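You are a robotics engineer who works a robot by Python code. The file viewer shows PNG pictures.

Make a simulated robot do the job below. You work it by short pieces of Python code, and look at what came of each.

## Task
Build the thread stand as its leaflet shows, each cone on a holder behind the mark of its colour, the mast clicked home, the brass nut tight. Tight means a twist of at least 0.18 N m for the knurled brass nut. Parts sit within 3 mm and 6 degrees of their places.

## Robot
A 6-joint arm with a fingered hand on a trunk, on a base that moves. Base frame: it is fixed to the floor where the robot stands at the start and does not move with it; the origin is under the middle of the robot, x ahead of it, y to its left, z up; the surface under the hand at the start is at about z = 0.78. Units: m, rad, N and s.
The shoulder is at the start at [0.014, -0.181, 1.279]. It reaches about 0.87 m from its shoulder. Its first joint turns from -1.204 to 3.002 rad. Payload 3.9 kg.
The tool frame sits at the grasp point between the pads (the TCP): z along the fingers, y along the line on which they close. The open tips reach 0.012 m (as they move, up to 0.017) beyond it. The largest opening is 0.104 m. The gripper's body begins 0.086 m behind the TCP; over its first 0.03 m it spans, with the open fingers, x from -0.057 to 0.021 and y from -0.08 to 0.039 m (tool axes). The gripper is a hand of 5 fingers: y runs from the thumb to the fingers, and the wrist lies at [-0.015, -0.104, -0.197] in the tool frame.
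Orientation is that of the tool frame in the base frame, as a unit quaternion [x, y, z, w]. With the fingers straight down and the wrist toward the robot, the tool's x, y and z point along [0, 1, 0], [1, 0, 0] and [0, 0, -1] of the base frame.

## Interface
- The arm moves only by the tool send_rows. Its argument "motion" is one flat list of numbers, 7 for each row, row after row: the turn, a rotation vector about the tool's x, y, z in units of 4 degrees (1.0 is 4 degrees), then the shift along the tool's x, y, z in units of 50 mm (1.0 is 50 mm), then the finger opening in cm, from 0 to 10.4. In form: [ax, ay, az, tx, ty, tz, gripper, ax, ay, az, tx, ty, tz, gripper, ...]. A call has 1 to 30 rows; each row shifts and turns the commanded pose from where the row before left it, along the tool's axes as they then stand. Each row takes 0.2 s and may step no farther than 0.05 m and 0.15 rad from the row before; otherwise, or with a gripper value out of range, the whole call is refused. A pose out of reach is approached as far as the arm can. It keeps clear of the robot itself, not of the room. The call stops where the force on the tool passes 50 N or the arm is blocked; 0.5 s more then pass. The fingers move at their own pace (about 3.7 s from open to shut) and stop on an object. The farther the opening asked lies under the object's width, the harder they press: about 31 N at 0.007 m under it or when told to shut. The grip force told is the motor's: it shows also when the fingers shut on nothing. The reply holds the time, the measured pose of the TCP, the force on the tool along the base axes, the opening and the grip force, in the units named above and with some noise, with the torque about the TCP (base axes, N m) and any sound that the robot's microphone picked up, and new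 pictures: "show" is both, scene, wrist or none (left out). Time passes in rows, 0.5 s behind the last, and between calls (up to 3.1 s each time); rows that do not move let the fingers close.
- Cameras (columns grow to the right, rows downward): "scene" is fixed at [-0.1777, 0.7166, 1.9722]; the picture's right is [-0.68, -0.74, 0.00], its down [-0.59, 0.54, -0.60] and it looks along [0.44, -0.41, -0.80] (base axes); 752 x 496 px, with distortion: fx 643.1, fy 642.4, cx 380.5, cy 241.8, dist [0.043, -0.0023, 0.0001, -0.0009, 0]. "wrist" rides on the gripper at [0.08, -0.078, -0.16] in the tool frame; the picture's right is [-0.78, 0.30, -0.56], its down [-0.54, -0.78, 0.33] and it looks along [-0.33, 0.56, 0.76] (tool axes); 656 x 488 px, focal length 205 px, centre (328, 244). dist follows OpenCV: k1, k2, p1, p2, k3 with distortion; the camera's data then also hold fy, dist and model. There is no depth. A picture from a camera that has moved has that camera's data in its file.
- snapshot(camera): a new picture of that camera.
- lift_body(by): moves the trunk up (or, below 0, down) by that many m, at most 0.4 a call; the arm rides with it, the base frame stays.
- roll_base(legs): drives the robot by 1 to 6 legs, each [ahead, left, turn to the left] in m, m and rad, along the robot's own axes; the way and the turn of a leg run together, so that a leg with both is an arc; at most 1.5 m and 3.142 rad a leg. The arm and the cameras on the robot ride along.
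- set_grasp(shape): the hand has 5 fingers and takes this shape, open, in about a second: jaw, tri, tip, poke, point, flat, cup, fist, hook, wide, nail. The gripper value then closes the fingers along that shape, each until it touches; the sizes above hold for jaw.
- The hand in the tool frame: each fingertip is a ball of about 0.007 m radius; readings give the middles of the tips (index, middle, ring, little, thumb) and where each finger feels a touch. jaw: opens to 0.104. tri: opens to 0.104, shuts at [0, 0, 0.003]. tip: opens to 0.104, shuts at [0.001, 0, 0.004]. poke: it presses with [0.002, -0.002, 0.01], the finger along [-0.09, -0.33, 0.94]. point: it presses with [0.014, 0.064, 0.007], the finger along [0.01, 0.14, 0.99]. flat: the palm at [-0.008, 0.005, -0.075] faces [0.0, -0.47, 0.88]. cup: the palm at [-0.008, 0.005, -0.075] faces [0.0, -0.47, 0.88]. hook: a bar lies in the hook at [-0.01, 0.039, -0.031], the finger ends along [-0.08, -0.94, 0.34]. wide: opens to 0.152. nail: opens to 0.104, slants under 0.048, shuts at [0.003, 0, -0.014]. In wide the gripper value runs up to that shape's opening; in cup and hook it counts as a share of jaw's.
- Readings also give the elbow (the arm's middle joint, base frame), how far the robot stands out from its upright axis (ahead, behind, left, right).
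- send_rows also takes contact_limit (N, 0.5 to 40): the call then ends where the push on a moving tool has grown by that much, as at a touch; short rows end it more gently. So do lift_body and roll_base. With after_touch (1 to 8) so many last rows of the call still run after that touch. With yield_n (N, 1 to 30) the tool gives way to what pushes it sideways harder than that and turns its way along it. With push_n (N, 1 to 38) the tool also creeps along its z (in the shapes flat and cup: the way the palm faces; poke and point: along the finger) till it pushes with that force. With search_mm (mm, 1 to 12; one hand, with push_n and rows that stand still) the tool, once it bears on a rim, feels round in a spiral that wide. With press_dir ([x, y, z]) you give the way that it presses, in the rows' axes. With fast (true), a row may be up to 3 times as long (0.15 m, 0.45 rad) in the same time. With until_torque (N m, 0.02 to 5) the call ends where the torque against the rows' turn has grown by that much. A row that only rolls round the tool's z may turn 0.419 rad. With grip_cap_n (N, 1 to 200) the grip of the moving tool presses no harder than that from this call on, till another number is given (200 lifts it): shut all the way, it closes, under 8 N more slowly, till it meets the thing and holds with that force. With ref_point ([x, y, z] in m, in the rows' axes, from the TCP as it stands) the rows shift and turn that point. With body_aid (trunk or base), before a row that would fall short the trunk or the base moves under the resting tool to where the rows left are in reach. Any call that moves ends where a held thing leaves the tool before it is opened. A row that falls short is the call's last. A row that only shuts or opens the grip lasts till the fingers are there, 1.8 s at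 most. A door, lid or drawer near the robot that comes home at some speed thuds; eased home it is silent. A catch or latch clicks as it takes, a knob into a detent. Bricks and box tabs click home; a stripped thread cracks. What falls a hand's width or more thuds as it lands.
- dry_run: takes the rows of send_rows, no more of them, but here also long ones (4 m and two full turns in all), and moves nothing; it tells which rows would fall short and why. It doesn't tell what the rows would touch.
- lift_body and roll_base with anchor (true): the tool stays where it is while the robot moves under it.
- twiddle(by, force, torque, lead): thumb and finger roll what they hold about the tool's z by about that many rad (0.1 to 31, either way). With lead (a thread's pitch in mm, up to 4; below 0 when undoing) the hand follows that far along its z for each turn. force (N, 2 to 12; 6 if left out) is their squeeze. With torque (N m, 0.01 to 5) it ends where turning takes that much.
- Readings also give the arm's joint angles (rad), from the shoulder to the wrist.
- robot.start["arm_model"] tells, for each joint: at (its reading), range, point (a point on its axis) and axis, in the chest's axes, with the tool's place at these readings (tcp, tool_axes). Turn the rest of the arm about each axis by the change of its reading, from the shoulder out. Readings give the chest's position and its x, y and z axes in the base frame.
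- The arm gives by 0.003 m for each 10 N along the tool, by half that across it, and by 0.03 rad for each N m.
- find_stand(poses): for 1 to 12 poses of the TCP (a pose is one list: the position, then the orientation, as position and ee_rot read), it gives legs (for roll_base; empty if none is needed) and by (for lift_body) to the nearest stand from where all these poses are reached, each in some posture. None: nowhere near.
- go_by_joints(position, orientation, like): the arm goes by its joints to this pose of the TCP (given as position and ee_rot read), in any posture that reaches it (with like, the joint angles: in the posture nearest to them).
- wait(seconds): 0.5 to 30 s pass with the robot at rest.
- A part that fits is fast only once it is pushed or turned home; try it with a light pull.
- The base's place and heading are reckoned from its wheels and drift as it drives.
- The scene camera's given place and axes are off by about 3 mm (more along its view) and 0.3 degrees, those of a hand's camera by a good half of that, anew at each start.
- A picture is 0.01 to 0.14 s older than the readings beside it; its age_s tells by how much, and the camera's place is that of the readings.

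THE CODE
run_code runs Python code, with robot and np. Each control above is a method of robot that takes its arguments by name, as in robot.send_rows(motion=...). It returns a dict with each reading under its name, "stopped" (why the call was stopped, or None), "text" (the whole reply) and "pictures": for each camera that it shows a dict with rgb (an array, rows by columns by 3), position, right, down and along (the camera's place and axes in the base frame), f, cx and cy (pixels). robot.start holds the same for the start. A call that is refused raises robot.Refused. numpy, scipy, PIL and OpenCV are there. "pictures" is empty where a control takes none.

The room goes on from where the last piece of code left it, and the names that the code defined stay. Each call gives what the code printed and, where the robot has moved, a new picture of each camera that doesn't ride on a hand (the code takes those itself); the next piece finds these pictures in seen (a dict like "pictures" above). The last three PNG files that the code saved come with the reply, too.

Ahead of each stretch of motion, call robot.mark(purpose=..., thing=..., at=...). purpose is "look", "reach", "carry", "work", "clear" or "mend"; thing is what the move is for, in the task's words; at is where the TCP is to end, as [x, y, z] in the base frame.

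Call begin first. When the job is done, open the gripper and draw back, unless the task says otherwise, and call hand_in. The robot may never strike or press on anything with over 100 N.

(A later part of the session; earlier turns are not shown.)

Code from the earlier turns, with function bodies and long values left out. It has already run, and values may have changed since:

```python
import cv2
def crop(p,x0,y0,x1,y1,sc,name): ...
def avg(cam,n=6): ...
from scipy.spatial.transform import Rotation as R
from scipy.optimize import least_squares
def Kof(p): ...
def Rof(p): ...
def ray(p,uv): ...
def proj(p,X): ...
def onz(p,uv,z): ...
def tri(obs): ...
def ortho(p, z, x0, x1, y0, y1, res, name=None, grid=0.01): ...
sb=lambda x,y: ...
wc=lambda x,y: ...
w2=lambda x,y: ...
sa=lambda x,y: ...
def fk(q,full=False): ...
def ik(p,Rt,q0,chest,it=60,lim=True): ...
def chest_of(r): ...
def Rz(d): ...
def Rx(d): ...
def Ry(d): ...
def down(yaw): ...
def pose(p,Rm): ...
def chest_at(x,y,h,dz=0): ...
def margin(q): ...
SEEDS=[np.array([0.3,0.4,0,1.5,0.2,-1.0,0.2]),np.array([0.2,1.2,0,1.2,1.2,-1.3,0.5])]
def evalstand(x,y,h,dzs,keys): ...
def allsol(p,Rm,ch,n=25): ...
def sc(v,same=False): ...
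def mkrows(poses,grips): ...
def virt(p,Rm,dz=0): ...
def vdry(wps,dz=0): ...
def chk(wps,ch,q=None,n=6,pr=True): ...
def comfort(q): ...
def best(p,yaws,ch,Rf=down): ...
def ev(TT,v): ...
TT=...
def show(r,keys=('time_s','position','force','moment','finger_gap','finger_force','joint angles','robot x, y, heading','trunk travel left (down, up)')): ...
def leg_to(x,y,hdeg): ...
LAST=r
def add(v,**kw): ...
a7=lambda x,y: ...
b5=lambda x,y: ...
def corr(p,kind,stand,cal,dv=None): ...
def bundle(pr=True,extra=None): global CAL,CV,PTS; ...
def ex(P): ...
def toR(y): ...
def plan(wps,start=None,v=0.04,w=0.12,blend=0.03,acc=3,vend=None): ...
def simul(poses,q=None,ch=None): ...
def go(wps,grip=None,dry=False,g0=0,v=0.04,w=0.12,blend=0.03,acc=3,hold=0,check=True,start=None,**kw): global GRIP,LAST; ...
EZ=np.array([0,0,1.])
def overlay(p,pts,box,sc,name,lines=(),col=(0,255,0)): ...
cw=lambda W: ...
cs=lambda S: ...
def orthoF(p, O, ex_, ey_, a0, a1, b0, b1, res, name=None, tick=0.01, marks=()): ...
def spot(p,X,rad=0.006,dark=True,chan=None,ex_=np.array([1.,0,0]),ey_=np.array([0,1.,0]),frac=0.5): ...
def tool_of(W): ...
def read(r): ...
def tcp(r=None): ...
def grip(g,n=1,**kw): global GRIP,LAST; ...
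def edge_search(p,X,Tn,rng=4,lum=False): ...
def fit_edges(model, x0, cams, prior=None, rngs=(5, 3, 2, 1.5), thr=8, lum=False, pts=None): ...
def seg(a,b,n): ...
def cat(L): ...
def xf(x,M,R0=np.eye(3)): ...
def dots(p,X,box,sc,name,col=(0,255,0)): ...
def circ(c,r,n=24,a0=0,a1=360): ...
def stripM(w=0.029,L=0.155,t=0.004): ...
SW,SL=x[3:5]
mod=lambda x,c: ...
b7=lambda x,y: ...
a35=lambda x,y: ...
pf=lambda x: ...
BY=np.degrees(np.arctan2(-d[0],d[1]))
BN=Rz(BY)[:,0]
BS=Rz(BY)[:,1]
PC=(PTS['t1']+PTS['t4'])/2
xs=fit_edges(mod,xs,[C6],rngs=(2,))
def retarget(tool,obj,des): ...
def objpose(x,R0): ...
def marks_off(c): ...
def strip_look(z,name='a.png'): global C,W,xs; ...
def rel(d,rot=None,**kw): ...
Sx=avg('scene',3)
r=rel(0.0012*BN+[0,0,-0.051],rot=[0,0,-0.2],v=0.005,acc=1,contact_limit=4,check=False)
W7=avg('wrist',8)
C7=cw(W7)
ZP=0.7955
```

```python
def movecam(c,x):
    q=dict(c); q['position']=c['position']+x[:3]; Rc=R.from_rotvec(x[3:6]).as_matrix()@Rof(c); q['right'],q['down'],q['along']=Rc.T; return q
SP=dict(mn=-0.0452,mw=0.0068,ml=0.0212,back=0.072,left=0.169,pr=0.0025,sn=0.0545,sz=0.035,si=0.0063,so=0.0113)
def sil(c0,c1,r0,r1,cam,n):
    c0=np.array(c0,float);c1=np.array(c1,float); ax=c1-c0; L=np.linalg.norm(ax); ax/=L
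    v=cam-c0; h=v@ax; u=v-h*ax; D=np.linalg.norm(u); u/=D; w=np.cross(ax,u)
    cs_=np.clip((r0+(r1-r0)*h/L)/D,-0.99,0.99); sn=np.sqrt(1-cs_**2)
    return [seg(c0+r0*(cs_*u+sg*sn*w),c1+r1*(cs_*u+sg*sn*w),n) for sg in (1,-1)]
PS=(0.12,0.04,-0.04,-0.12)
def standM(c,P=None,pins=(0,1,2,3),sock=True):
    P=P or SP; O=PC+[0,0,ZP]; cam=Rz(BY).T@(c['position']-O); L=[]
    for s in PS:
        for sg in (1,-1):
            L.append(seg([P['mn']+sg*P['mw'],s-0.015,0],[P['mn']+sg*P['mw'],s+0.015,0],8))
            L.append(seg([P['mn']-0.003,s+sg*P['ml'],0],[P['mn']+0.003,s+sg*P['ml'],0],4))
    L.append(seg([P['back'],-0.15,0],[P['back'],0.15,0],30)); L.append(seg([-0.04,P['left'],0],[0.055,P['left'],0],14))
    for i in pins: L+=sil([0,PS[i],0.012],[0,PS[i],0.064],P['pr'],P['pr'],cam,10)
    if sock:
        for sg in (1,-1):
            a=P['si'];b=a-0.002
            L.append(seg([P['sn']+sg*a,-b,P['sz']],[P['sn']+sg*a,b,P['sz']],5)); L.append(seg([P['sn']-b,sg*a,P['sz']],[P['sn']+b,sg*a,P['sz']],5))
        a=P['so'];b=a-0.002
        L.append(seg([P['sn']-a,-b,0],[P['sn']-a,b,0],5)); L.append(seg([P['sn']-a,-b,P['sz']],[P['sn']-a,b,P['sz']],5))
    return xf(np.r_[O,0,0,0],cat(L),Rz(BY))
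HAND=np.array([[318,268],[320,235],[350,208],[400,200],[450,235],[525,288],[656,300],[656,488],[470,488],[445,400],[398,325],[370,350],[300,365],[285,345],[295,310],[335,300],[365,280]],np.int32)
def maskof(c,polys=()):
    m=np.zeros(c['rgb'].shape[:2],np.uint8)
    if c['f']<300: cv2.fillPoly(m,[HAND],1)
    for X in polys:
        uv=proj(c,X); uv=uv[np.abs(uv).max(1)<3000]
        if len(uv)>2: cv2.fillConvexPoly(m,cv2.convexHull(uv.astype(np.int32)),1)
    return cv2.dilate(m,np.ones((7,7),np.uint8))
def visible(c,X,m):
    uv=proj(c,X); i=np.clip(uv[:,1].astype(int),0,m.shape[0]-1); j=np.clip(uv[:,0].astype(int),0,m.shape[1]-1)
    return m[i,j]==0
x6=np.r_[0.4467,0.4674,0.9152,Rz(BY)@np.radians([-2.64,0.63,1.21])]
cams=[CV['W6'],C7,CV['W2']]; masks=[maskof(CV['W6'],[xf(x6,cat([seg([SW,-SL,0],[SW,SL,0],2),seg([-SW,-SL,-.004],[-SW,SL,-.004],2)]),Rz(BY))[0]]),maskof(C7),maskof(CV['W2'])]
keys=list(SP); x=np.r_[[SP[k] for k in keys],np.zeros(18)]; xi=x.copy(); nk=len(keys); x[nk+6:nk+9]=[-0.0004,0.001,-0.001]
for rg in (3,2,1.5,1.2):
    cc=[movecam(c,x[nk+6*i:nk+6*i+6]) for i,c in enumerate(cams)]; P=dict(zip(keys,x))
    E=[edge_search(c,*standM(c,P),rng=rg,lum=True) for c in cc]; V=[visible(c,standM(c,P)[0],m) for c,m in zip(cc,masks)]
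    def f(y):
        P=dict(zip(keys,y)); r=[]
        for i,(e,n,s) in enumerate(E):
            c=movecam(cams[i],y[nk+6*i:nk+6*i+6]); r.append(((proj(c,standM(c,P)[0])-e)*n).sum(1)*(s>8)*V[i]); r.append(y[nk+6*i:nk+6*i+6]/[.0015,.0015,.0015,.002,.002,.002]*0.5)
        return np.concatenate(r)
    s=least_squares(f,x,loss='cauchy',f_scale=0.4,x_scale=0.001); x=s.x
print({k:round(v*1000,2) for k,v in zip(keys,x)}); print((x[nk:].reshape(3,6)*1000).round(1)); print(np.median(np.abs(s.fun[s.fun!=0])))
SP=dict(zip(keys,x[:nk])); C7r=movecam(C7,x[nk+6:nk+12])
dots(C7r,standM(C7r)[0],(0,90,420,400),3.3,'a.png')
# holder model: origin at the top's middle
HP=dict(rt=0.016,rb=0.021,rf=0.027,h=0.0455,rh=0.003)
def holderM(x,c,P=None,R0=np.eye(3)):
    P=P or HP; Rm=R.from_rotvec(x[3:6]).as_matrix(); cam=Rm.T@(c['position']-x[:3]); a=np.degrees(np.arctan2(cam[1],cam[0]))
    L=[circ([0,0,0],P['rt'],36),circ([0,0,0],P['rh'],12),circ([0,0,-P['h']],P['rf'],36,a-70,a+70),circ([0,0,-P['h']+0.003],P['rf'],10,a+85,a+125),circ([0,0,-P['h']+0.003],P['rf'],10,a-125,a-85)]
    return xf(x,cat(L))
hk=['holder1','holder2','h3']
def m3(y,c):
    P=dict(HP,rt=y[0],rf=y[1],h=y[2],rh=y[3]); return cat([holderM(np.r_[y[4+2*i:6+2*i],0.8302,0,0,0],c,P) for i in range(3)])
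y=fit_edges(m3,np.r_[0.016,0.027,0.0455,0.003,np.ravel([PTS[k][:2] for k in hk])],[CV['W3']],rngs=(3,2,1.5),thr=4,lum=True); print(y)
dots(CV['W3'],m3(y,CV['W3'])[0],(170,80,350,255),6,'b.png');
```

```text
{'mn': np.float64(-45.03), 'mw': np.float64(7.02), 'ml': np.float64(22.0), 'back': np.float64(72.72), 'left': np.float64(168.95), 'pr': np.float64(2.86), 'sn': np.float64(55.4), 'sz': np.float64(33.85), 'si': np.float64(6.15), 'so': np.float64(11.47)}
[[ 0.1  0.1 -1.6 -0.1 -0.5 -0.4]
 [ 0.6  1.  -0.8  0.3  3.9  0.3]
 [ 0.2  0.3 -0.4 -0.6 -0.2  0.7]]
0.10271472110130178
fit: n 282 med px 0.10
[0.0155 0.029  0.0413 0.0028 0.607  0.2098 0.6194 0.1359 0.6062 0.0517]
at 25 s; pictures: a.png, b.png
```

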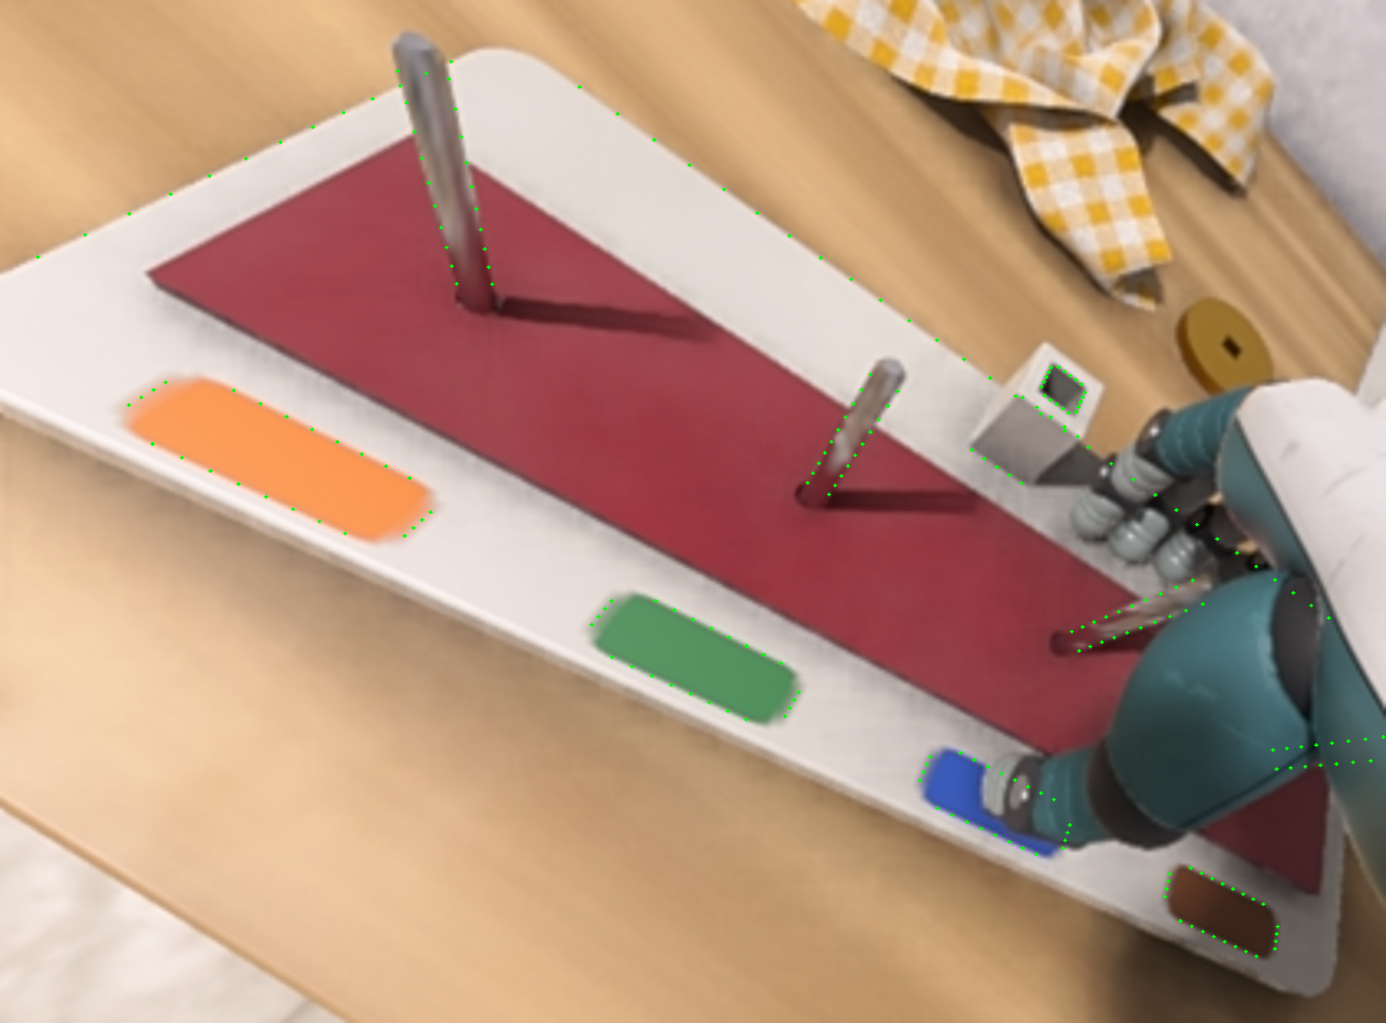

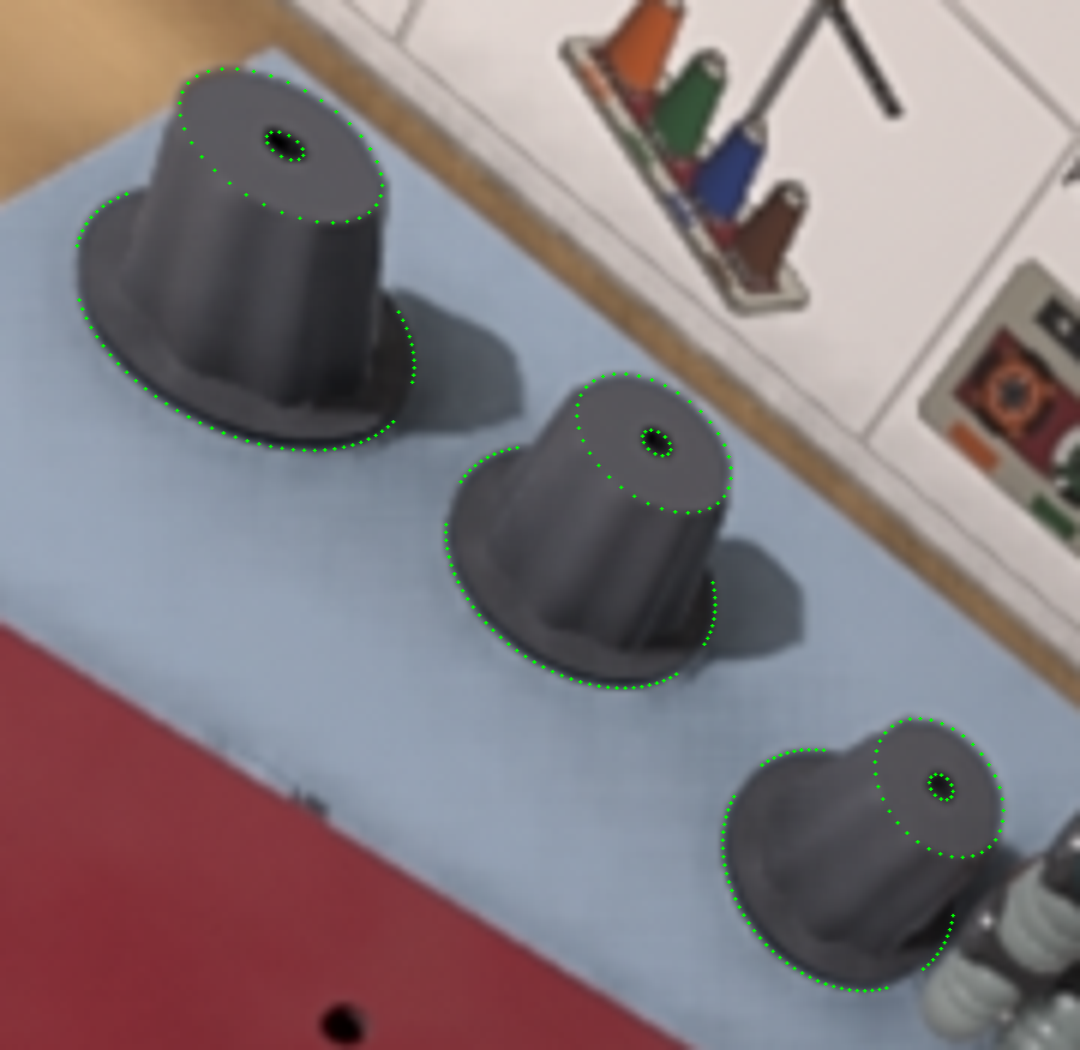

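```python
HP.update(rt=0.0155,rf=0.029,h=0.0415,rh=0.0028)
HPOS={1:np.array([0.607,0.2098,0.8302]),2:np.array([0.6194,0.1359,0.8302]),3:np.array([0.6062,0.0517,0.8302]),4:PTS['holder4'].copy()}
def at_tool(X,yaw,off): return np.array(X)-toR(yaw)@np.array(off)
def fl(p): return [round(float(v),4) for v in p]
HOFF=np.array([-0.0024,0.0008,-0.014])  # holder's top in the tool frame
hy=20
G=at_tool(HPOS[1],hy,HOFF)
p,Rm=tcp()
robot.mark(purpose='reach',thing='first holder',at=fl(G))
r=go([([p[0],p[1],0.92],24),(G+[-0.005,0.007,0.095],hy),(G+[0,0,0.038],hy)],grip=5.0,g0=5,v=0.03,blend=0.03)
def holder_fit(C,x0,free=False,name='a.png',rngs=(5,3,2,1.5),mask=None):
    def m(y,c):
        X,Tn=holderM(y,c)
        return X[vis],Tn[vis]
    vis=visible(C,holderM(np.array(x0),C)[0],mask) if mask is not None else slice(None)
    x=fit_edges(m,x0,[C],prior=np.array([.01,.01,.003,.05,.05,.001]) if free else np.array([.01,.01,.0007,.0003,.0003,.0003]),rngs=rngs,thr=3,lum=True)
    u=proj(C,x[:3]-[0,0,0.02]).astype(int)
    dots(C,m(x,C)[0],(u[0]-70,u[1]-60,u[0]+70,u[1]+60),7,name)
    return x
W=avg('wrist',5); C=cw(W)
xh=holder_fit(C,np.r_[HPOS[1],0,0,0]); print(xh,(xh[:3]-HPOS[1])*1000)
```

```text
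rows 18 err 0.0001 min [ 0.42 -0.14  0.    0.88 -0.34 -1.21  0.08] max [ 0.58  0.4   0.    1.39  0.27 -0.84  0.42] dq 0.10 end [ 0.58  0.38  0.    0.88  0.27 -0.85  0.08]
stopped: None {'time_s': 28.9, 'position': [0.6053, 0.2141, 0.8533], 'force': [-0.2, -0.1, -1.0], 'moment': [0.0, 0.0, -0.02], 'finger_gap': 0.0498, 'finger_force': 0.1, 'joint angles': [0.565, 0.374, 0.0, 0.913, 0.257, -0.867, 0.089], 'robot x, y, heading': [-0.1392, 0.2287, 0.648], 'trunk travel left (down, up)': [-0.442, 0.015]}
  extra: {"joints allow a turn about the tool's z of": [1.047, -0.524]}
  off target mm [-0.1  2.6 -1. ] deg [ 0.   -0.08  0.42]
fit: n 93 med px 0.10
[0.6082 0.21   0.8295 0.     0.     0.    ] [ 1.2065  0.1911 -0.7198]
at 29 s; pictures: scene, a.png
```

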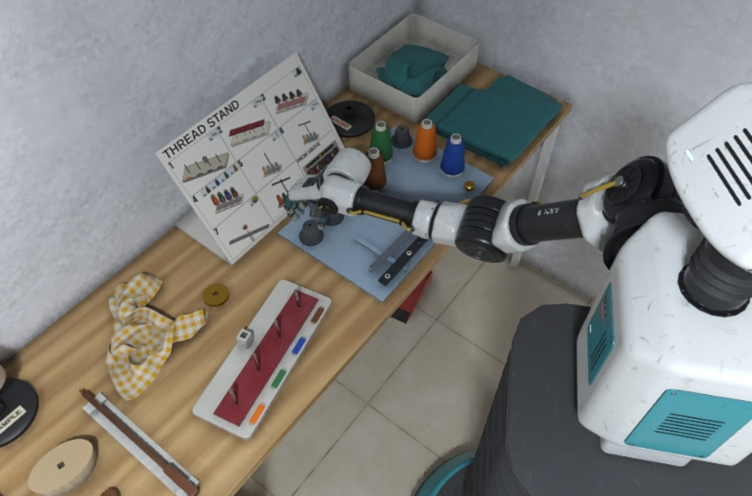

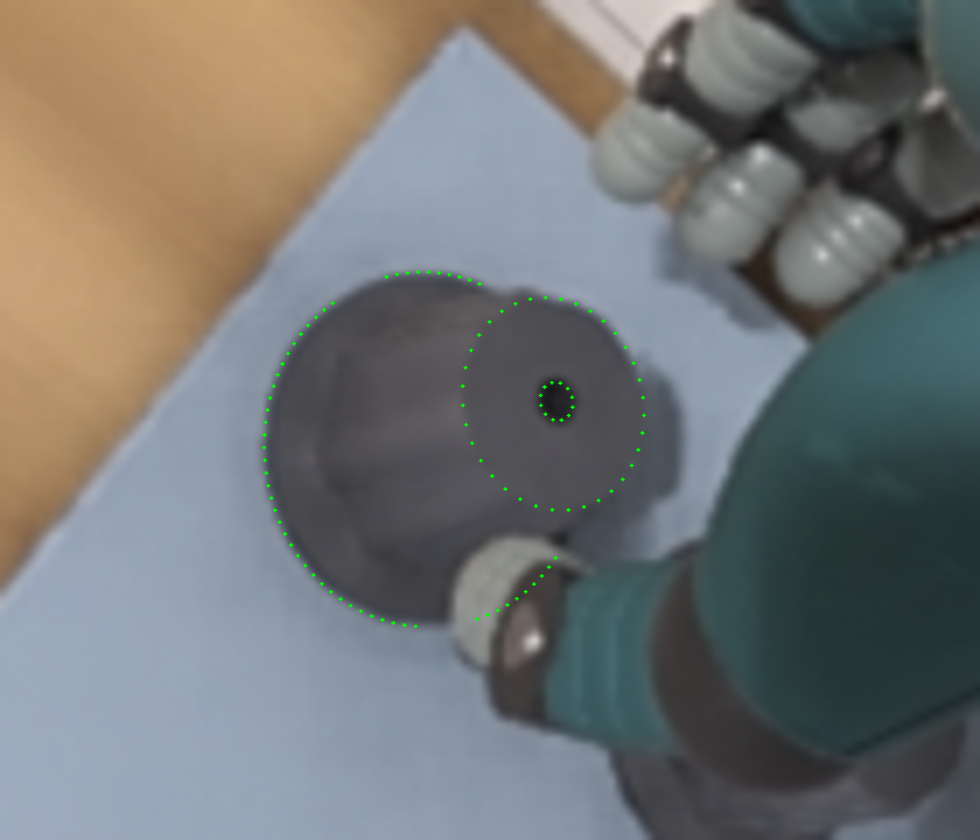

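```python
G=at_tool(xh[:3],hy,HOFF)
r=go([(G,hy)],v=0.012,acc=2,check=False)
Wa=avg('wrist',3); xa=holder_fit(cw(Wa),xh,mask=maskof(Wa)); ta=tool_of(Wa); print('before',ta[1].T@(xa[:3]-ta[0]))
grip(2.6,2,grip_cap_n=14)
Wb=avg('wrist',5); xb=holder_fit(cw(Wb),xh,free=True,mask=maskof(Wb),name='b.png'); tb=tool_of(Wb); print('after',tb[1].T@(xb[:3]-tb[0]),np.degrees(tb[1].T@xb[3:]))
PIN=[PC+s*BS for s in PS]
for y in (40,55,70,80):
    q,e=ik(PIN[0]+[0,0,0.827],down(y),SEEDS[0],chest_of(LAST)); q2,e2=ik(PIN[0]+[0,0,0.93],down(y),SEEDS[0],chest_of(LAST)); print(y,q.round(2),e,q2.round(2),e2)
```

```text
stopped: None {'time_s': 30.4, 'position': [0.6059, 0.2111, 0.8144], 'force': [-0.1, -0.7, 0.2], 'moment': [-0.03, 0.02, 0.02], 'finger_gap': 0.0498, 'finger_force': 0.1, 'joint angles': [0.627, 0.351, 0.0, 0.691, 0.26, -0.71, 0.042], 'robot x, y, heading': [-0.1392, 0.2287, 0.648], 'trunk travel left (down, up)': [-0.442, 0.015]}
  extra: {"joints allow a turn about the tool's z of": [0.698, -0.349]}
  off target mm [-1.7 -1.7 -0.3] deg [ 0.03 -0.   -0.17]
fit: n 49 med px 0.10
before [-0.002   0.0009 -0.0147]
stopped: None {'time_s': 31.4, 'position': [0.6057, 0.2111, 0.8145], 'force': [-0.4, 0.9, 1.3], 'moment': [-0.03, 0.01, 0.01], 'finger_gap': 0.0331, 'finger_force': 14.3, 'joint angles': [0.627, 0.349, 0.0, 0.693, 0.26, -0.712, 0.044], 'robot x, y, heading': [-0.1392, 0.2287, 0.648], 'trunk travel left (down, up)': [-0.442, 0.015]}
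  extra: {'mean force': [-0.03, -0.1, 0.02], 'touch': [[0.0046, 0.0199, 0.0039], [-0.0086, 0.0198, 0.0037], None, None, [0.0007, -0.0177, 0.0033]], "joints allow a turn about the tool's z of": [0.698, -0.349]}
  tips [[0.0065, 0.0256, 0.0038], [-0.0111, 0.0239, 0.0035], [-0.0279, 0.0197, -0.0001], [-0.0427, 0.0211, -0.0118], [-0.0001, -0.0219, 0.0022]]
fit: n 51 med px 0.10
after [-0.0023  0.0031 -0.0137] [0.97   0.7576 0.0001]
40 [ 0.65 -0.32  0.    0.67 -0.45 -0.72  0.31] 3.221305753204767e-05 [ 0.61 -0.39  0.    1.07 -0.41 -1.07  0.15] 1.3747960072291302e-06
55 [ 0.67 -0.28  0.    0.72 -0.14 -0.76 -0.14] 2.1073844616509612e-05 [ 0.63 -0.34  0.    1.11 -0.17 -1.12 -0.18] 9.755841020303439e-07
70 [ 0.73 -0.24  0.    0.67  0.13 -0.83 -0.53] 5.1939715151114386e-05 [ 0.68 -0.28  0.    1.09  0.06 -1.19 -0.47] 1.6896414463402962e-06
80 [ 0.81 -0.2   0.    0.56  0.3  -0.86 -0.78] 5.04723422995541e-05 [ 0.72 -0.24  0.    1.04  0.19 -1.24 -0.65] 8.021835813364945e-06
at 31 s; pictures: scene, a.png, b.png
```

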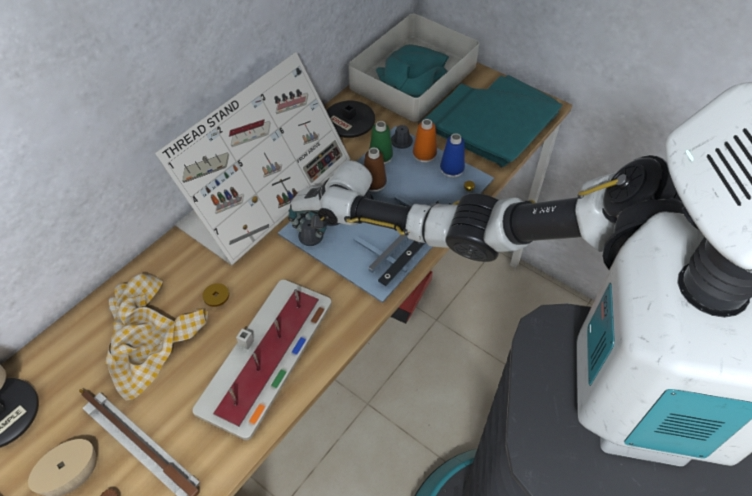

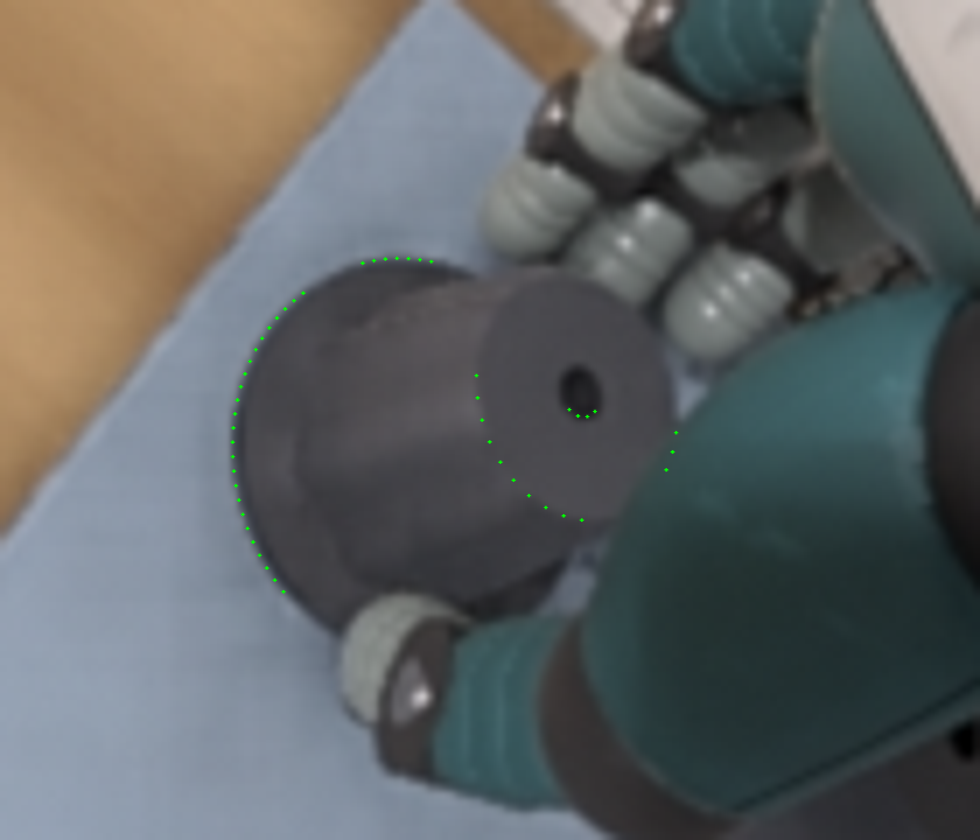

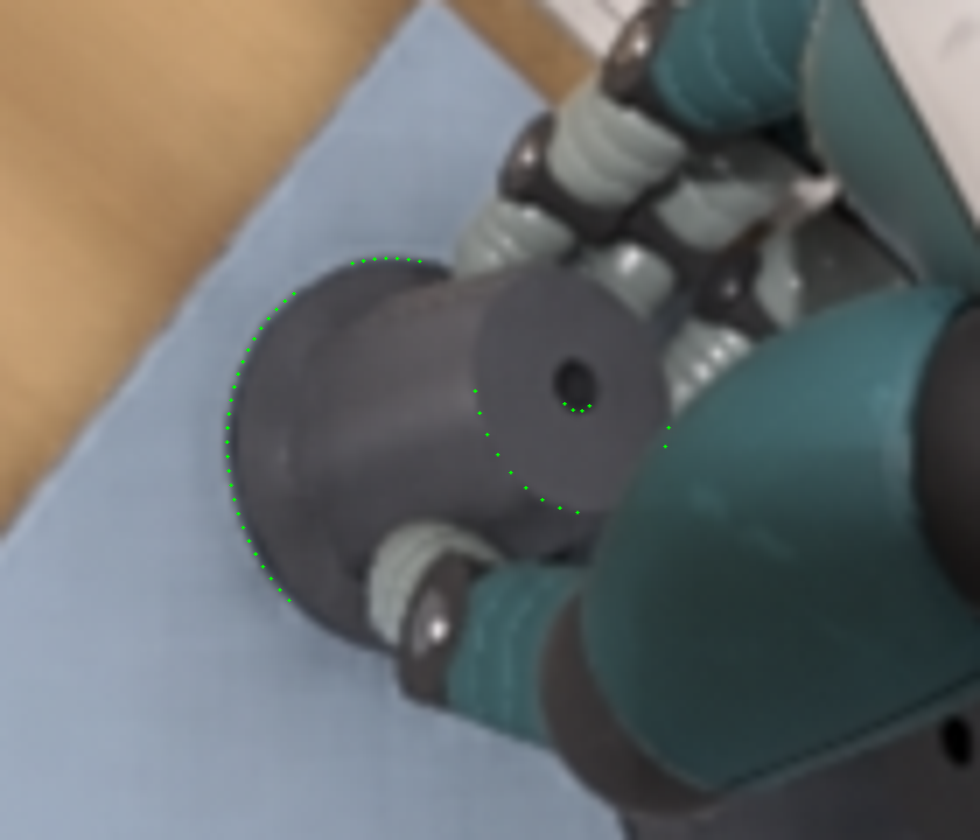

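```python
u=proj(cw(Wb),xb[:3]-[0,0,0.02]).astype(int); o=np.array([u[0]-70,u[1]-60])
HM=np.zeros((488,656),np.uint8)
cv2.fillPoly(HM,[(o+np.array([[355,680],[355,560],[400,505],[470,510],[520,550],[570,545],[600,480],[660,405],[760,320],[900,275],[1100,275],[1100,900],[400,900]])/7).astype(np.int32)],1)
cv2.fillPoly(HM,[(o+np.array([[440,300],[440,200],[520,190],[505,275]])/7).astype(np.int32)],1)
def hold_in(W,x0,name='a.png'):
    C=cw(W); x=holder_fit(C,x0,free=True,mask=HM,name=name); x=holder_fit(C,x,free=True,mask=HM,name=name,rngs=(1.5,1.2))
    t=tool_of(W); ax=R.from_rotvec(x[3:]).as_matrix()[:,2]
    top=t[1].T@(x[:3]-t[0]); a=t[1].T@ax
    print('in hand: top',(top*1000).round(2),'bottom',((top-a*HP['h'])*1000).round(2),'tilt deg',np.degrees(a[:2]).round(2))
    return top,a
top,ax=hold_in(Wb,xb)
py=65
Tg=at_tool(PIN[0]+[0,0,0.917],py,top)
p,Rm=tcp()
robot.mark(purpose='carry',thing='first holder',at=fl(Tg-[0,0,0.076]))
r=go([(p+[-0.005,0.005,0.06],hy),([0.54,0.33,0.925],hy+15),(Tg+[0,0,0.02],py),(Tg,py)],v=0.03,blend=0.03,hold=1)
def holder_hull(top,ax=EZ):
    return np.vstack([circ(top,0.017,16)[0],circ(top-ax*0.0415,0.030,16)[0],circ(top-ax*0.038,0.030,16)[0]])
def reloc(W,polys=(),pins=(0,1,2,3),sock=True,name='b.png',rngs=(4,3,2,1.5,1.2),C=None,box=(0,60,480,480),extra=None):
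    C=C or cw(W); m=maskof(C,polys); x=np.zeros(6)
    for rg in rngs:
        c=movecam(C,x); X,Tn=standM(c,pins=pins,sock=sock)
        if extra is not None: X,Tn=cat([(X,Tn),extra(c)])
        v=visible(c,X,m); X=X[v];Tn=Tn[v]
        e,n,st=edge_search(c,X,Tn,rng=rg,lum=True)
        f=lambda y:np.r_[((proj(movecam(C,y),X)-e)*n).sum(1)*(st>8),y/[.002,.002,.002,.003,.003,.003]*0.4]
        s=least_squares(f,x,loss='cauchy',f_scale=0.4,x_scale=0.001); x=s.x
    c=movecam(C,x); rr=s.fun[:-6]; rr=rr[rr!=0]
    print('reloc mm/mrad',(x*1000).round(1),'n',len(rr),'med %.2f'%np.median(np.abs(rr)))
    if name: dots(c,X[st>8],box,2.6,name)
    return c,x
def true_tool(W,x):
    p,Rm=tool_of(W); D=R.from_rotvec(x[3:]).as_matrix(); c=cw(W)['position']
    return c+x[:3]+D@(p-c),D@Rm
DONE=[]
def holder_look(i):
    global W,top,ax,TT,hb,ha
    W=avg('wrist',6); t=tool_of(W); a=t[1]@ax
    top,ax=hold_in(W,np.r_[t[0]+t[1]@top,np.cross(EZ,a)])
    c,x=reloc(W,[holder_hull(t[0]+t[1]@top)]+[holder_hull(PIN[j]+[0,0,0.841]) for j in DONE])
    TT=true_tool(W,x); ha=TT[1]@ax; hb=TT[0]+TT[1]@(top-ax*HP['h'])
    print('holder bottom - pin mm',((hb-PIN[i])*1000).round(2),'tilt deg',np.degrees(ha[:2]).round(2),'true tcp',TT[0])
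holder_look(0)
```

```text
fit: n 77 med px 0.09
fit: n 77 med px 0.09
in hand: top [ -1.55   2.7  -14.9 ] bottom [-1.58  1.99 26.6 ] tilt deg [0.04 0.97]
rows 21 err 0.0000 min [ 0.52 -0.29  0.    0.69 -0.01 -1.22 -0.38] max [ 0.64  0.37  0.    1.31  0.27 -0.71  0.11] dq 0.11 end [ 0.64 -0.29  0.    1.04 -0.01 -1.09 -0.38]
would fall short: row 18, 19 (row 18: the arm would meet the robot's body; short by 0.005 m and 0.0 rad; another posture of the arm reaches the last pose; with body_aid the robot looks for a place from which the rows are in reach)
fingertips at the last pose, as now bent (base frame): [[0.386, 0.6, 0.899], [0.401, 0.592, 0.899], [0.414, 0.581, 0.903], [0.428, 0.575, 0.915], [0.371, 0.555, 0.901]]
fit: n 77 med px 0.10
fit: n 76 med px 0.10
in hand: top [ -1.49   2.61 -15.03] bottom [-1.55  1.96 26.47] tilt deg [0.08 0.89]
reloc mm/mrad [ 0.7  0.3  0.3  0.1 -0.3  0.1] n 8 med 0.01
holder bottom - pin mm [ 227.39 -366.13  789.08] tilt deg [0.77 0.37] true tcp [0.6055 0.2106 0.8155]
at 31 s; pictures: scene, a.png, b.png
```

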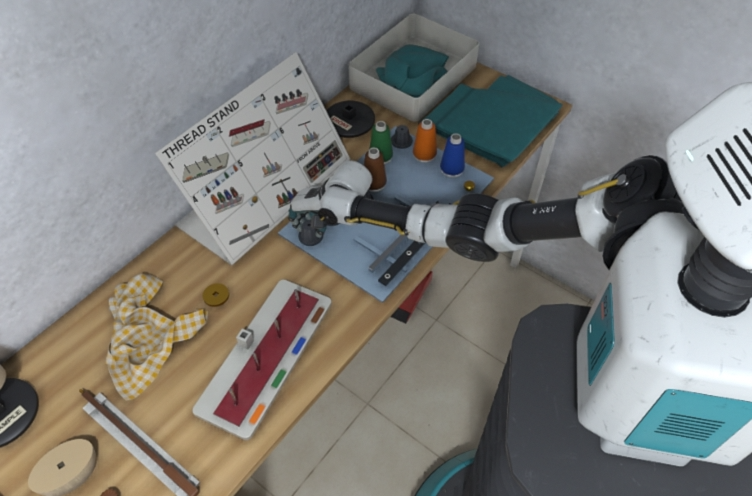

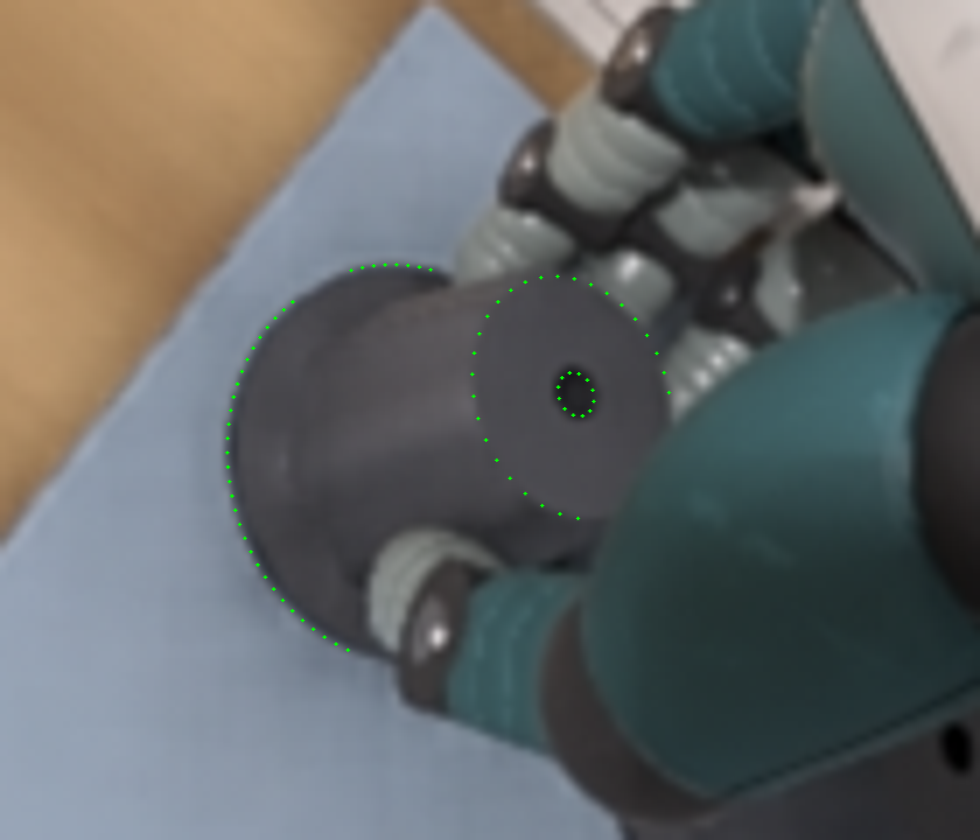

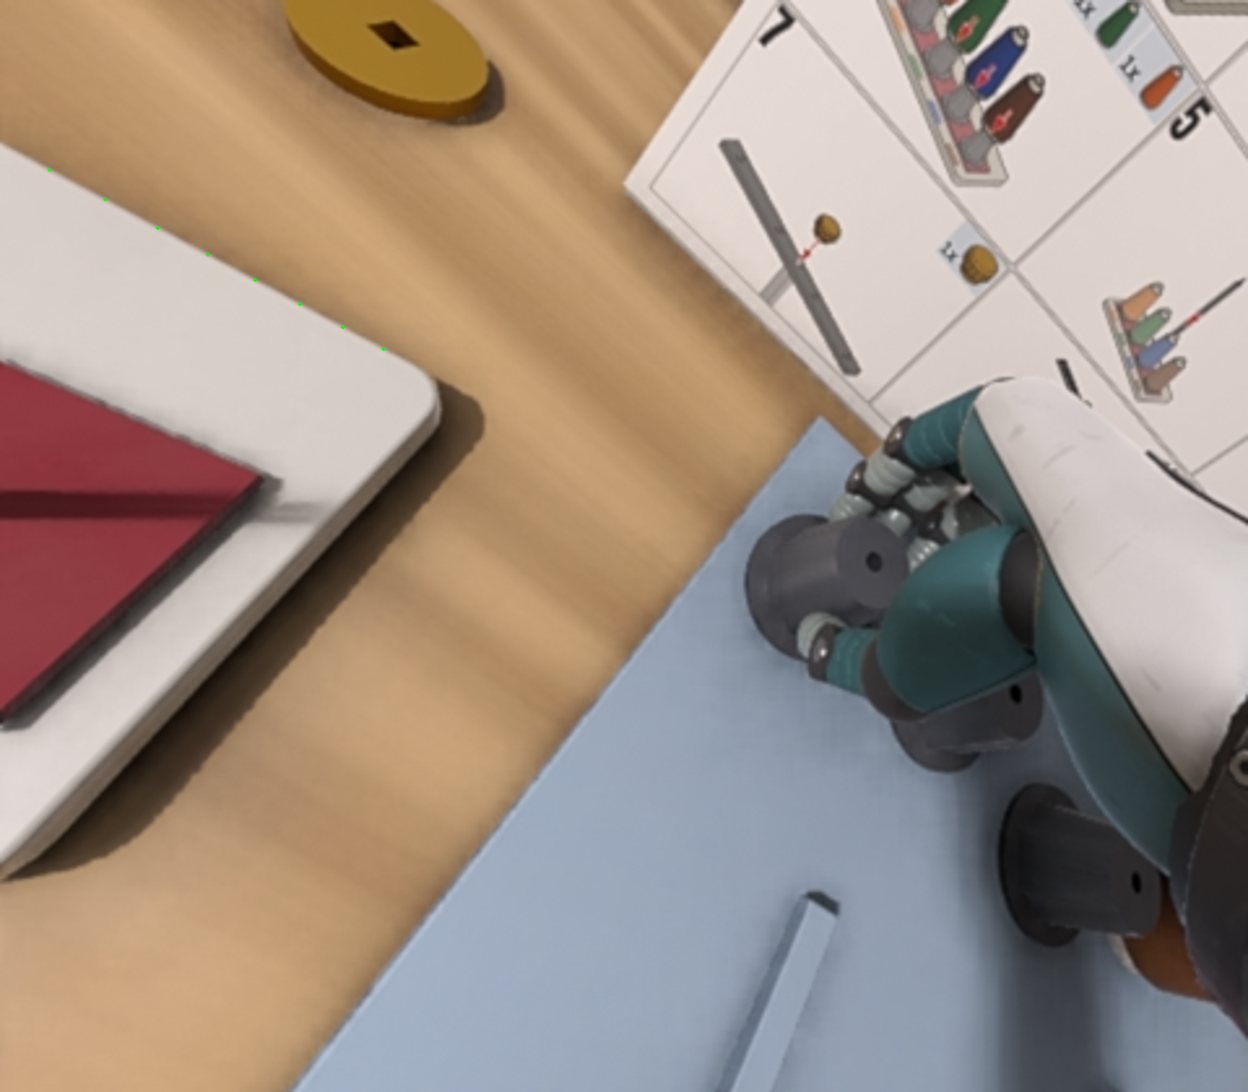

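```python
py=80
Tg=at_tool(PIN[0]+[0,0,0.917],py,top)
p,Rm=tcp()
wp=[(p+[-0.005,0.005,0.06],hy),([0.54,0.33,0.925],hy+22),(Tg+[0,0,0.018],py),(Tg,py)]
go(wp+[(Tg-[0,0,0.08],py)],v=0.035,dry=True)
r=go(wp,v=0.03,blend=0.03,hold=1)
assert r
holder_look(0)
```

```text
rows 20 err 0.0001 min [ 0.52 -0.24  0.    0.56  0.2  -1.26 -0.78] max [ 0.8   0.38  0.    1.3   0.31 -0.71  0.1 ] dq 0.13 end [ 0.8  -0.2   0.    0.56  0.3  -0.86 -0.78]
every row is in reach
fingertips at the last pose, as now bent (base frame): [[0.38, 0.6, 0.819], [0.396, 0.596, 0.819], [0.411, 0.589, 0.823], [0.427, 0.587, 0.835], [0.377, 0.553, 0.821]]
rows 20 err 0.0000 min [ 0.52 -0.24  0.    0.69  0.2  -1.26 -0.67] max [ 0.71  0.38  0.    1.3   0.31 -0.71  0.1 ] dq 0.12 end [ 0.71 -0.23  0.    0.97  0.21 -1.17 -0.67]
stopped: None {'time_s': 35.9, 'position': [0.3801, 0.5761, 0.9031], 'force': [-0.4, 1.1, -0.1], 'moment': [0.01, -0.01, 0.03], 'finger_gap': 0.0331, 'finger_force': 14.0, 'joint angles': [0.717, -0.234, 0.0, 0.969, 0.213, -1.175, -0.667], 'robot x, y, heading': [-0.1392, 0.2287, 0.648], 'trunk travel left (down, up)': [-0.442, 0.015]}
  extra: {'touch': [[0.0053, 0.0192, 0.0037], [-0.0085, 0.0208, 0.0041], None, None, [0.0012, -0.0169, 0.0024]], "joints allow a turn about the tool's z of": [0.175, -0.524]}
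  off target mm [0.3 0.8 2.1] deg [ 0.26  0.39 -0.15]
fit: n 70 med px 0.12
fit: n 70 med px 0.13
in hand: top [ -0.77   1.6  -16.58] bottom [-1.48  1.05 24.91] tilt deg [0.98 0.77]
reloc mm/mrad [ 2.3  2.2 -1.8 -5.5 -0.9 -0.6] n 142 med 0.11
holder bottom - pin mm [  2.32   0.51 877.1 ] tilt deg [-0.49  0.98] true tcp [0.3813 0.5757 0.902 ]
at 36 s; pictures: scene, a.png, b.png
```

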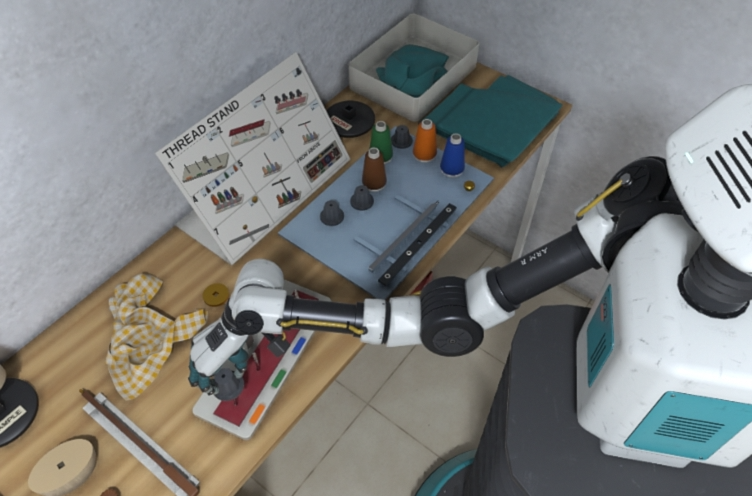

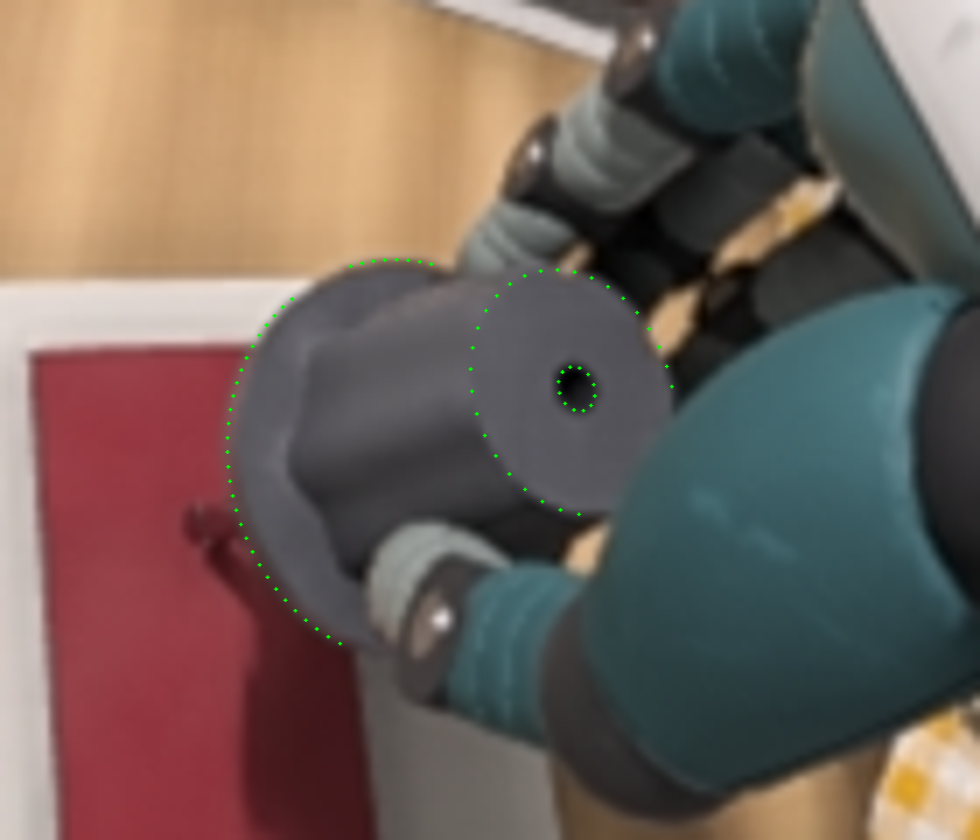

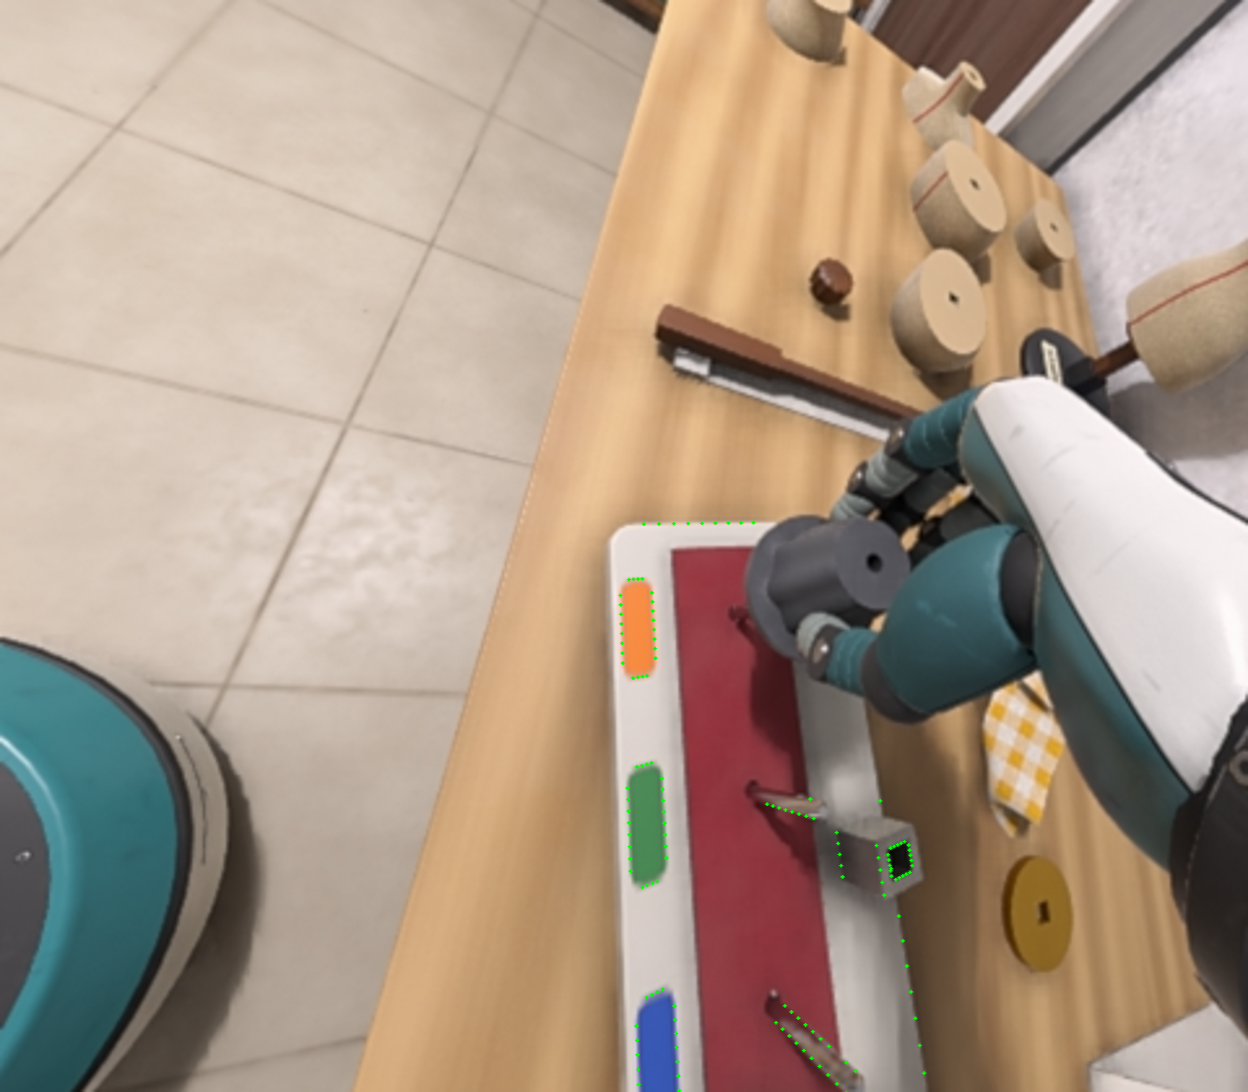

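```python
TOPZ=-0.0149
def hold_in(W,x0,name='a.png',fix=True):
    C=cw(W); t=tool_of(W)
    vis=visible(C,holderM(np.array(x0),C)[0],HM)
    def m(y,c):
        X,Tn=holderM(y[:6],c,dict(HP,rt=HP['rt']+y[6],rf=HP['rf']+y[7])); return X[vis],Tn[vis]
    pf=(lambda y:np.array([((t[1].T@(y[:3]-t[0]))[2]-TOPZ)/0.005]*400)) if fix else None
    x0=np.array(x0); 
    if fix:
        v=x0[:3]-C['position']; x0[:3]+=v*(TOPZ-(t[1].T@(x0[:3]-t[0]))[2])/(t[1].T@v)[2]
    x=fit_edges(m,np.r_[x0,0,0],[C],prior=np.array([.01,.01,.00003 if fix else .003,.05,.05,.001,.0002,.00003]),rngs=(3,2,1.5,1.2),thr=3,lum=True)
    u=proj(C,x[:3]-[0,0,0.02]).astype(int); dots(C,m(x,C)[0],(u[0]-70,u[1]-60,u[0]+70,u[1]+60),7,name)
    a=t[1].T@R.from_rotvec(x[3:6]).as_matrix()[:,2]; top=t[1].T@(x[:3]-t[0])
    print('in hand: top',(top*1000).round(2),'bottom',((top-a*HP['h'])*1000).round(2),'tilt deg',np.degrees(a[:2]).round(2))
    return top,a
holder_look(0)
def align(i,zb,**kw):
    # turn the holder upright about its foot and bring the foot over pin i at height zb
    D=R.from_rotvec(np.cross(ha,EZ)).as_matrix(); tgt=PIN[i]+[0,0,zb]
    return go([(tgt+D@(TT[0]-hb),D@TT[1])],start=TT,check=False,**kw)
r=align(0,0.8685,v=0.004,acc=1)
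holder_look(0)
```

```text
fit: n 70 med px 0.20
in hand: top [ -1.71   2.5  -14.9 ] bottom [-1.85  1.69 26.59] tilt deg [0.19 1.12]
reloc mm/mrad [ 2.2  2.2 -1.8 -5.5 -1.  -0.7] n 143 med 0.11
holder bottom - pin mm [  2.77   1.07 875.44] tilt deg [0.34 1.18] true tcp [0.3813 0.5757 0.902 ]
stopped: None {'time_s': 36.9, 'position': [0.3786, 0.5738, 0.8965], 'force': [0.6, 0.6, -1.1], 'moment': [0.04, -0.02, 0.04], 'finger_gap': 0.0331, 'finger_force': 13.9, 'joint angles': [0.688, -0.229, 0.0, 0.995, 0.232, -1.157, -0.681], 'robot x, y, heading': [-0.1392, 0.2287, 0.648], 'trunk travel left (down, up)': [-0.442, 0.015]}
  extra: {'touch': [[0.0047, 0.0195, 0.0044], [-0.0079, 0.0202, 0.0044], None, None, [0.0014, -0.0168, 0.0029]], "joints allow a turn about the tool's z of": [0.175, -0.524]}
  off target mm [-1.3 -0.7  3.9] deg [0.33 0.09 0.09]
fit: n 75 med px 0.22
in hand: top [ -1.69   2.53 -14.9 ] bottom [-1.71  1.71 26.59] tilt deg [0.03 1.13]
reloc mm/mrad [ 1.4  0.1 -3.1 -0.9 -0.  -1.3] n 135 med 0.10
holder bottom - pin mm [ -0.01  -0.7  869.28] tilt deg [ 0.26 -0.29] true tcp [0.3785 0.5732 0.8958]
at 37 s; pictures: scene, a.png, b.png
```

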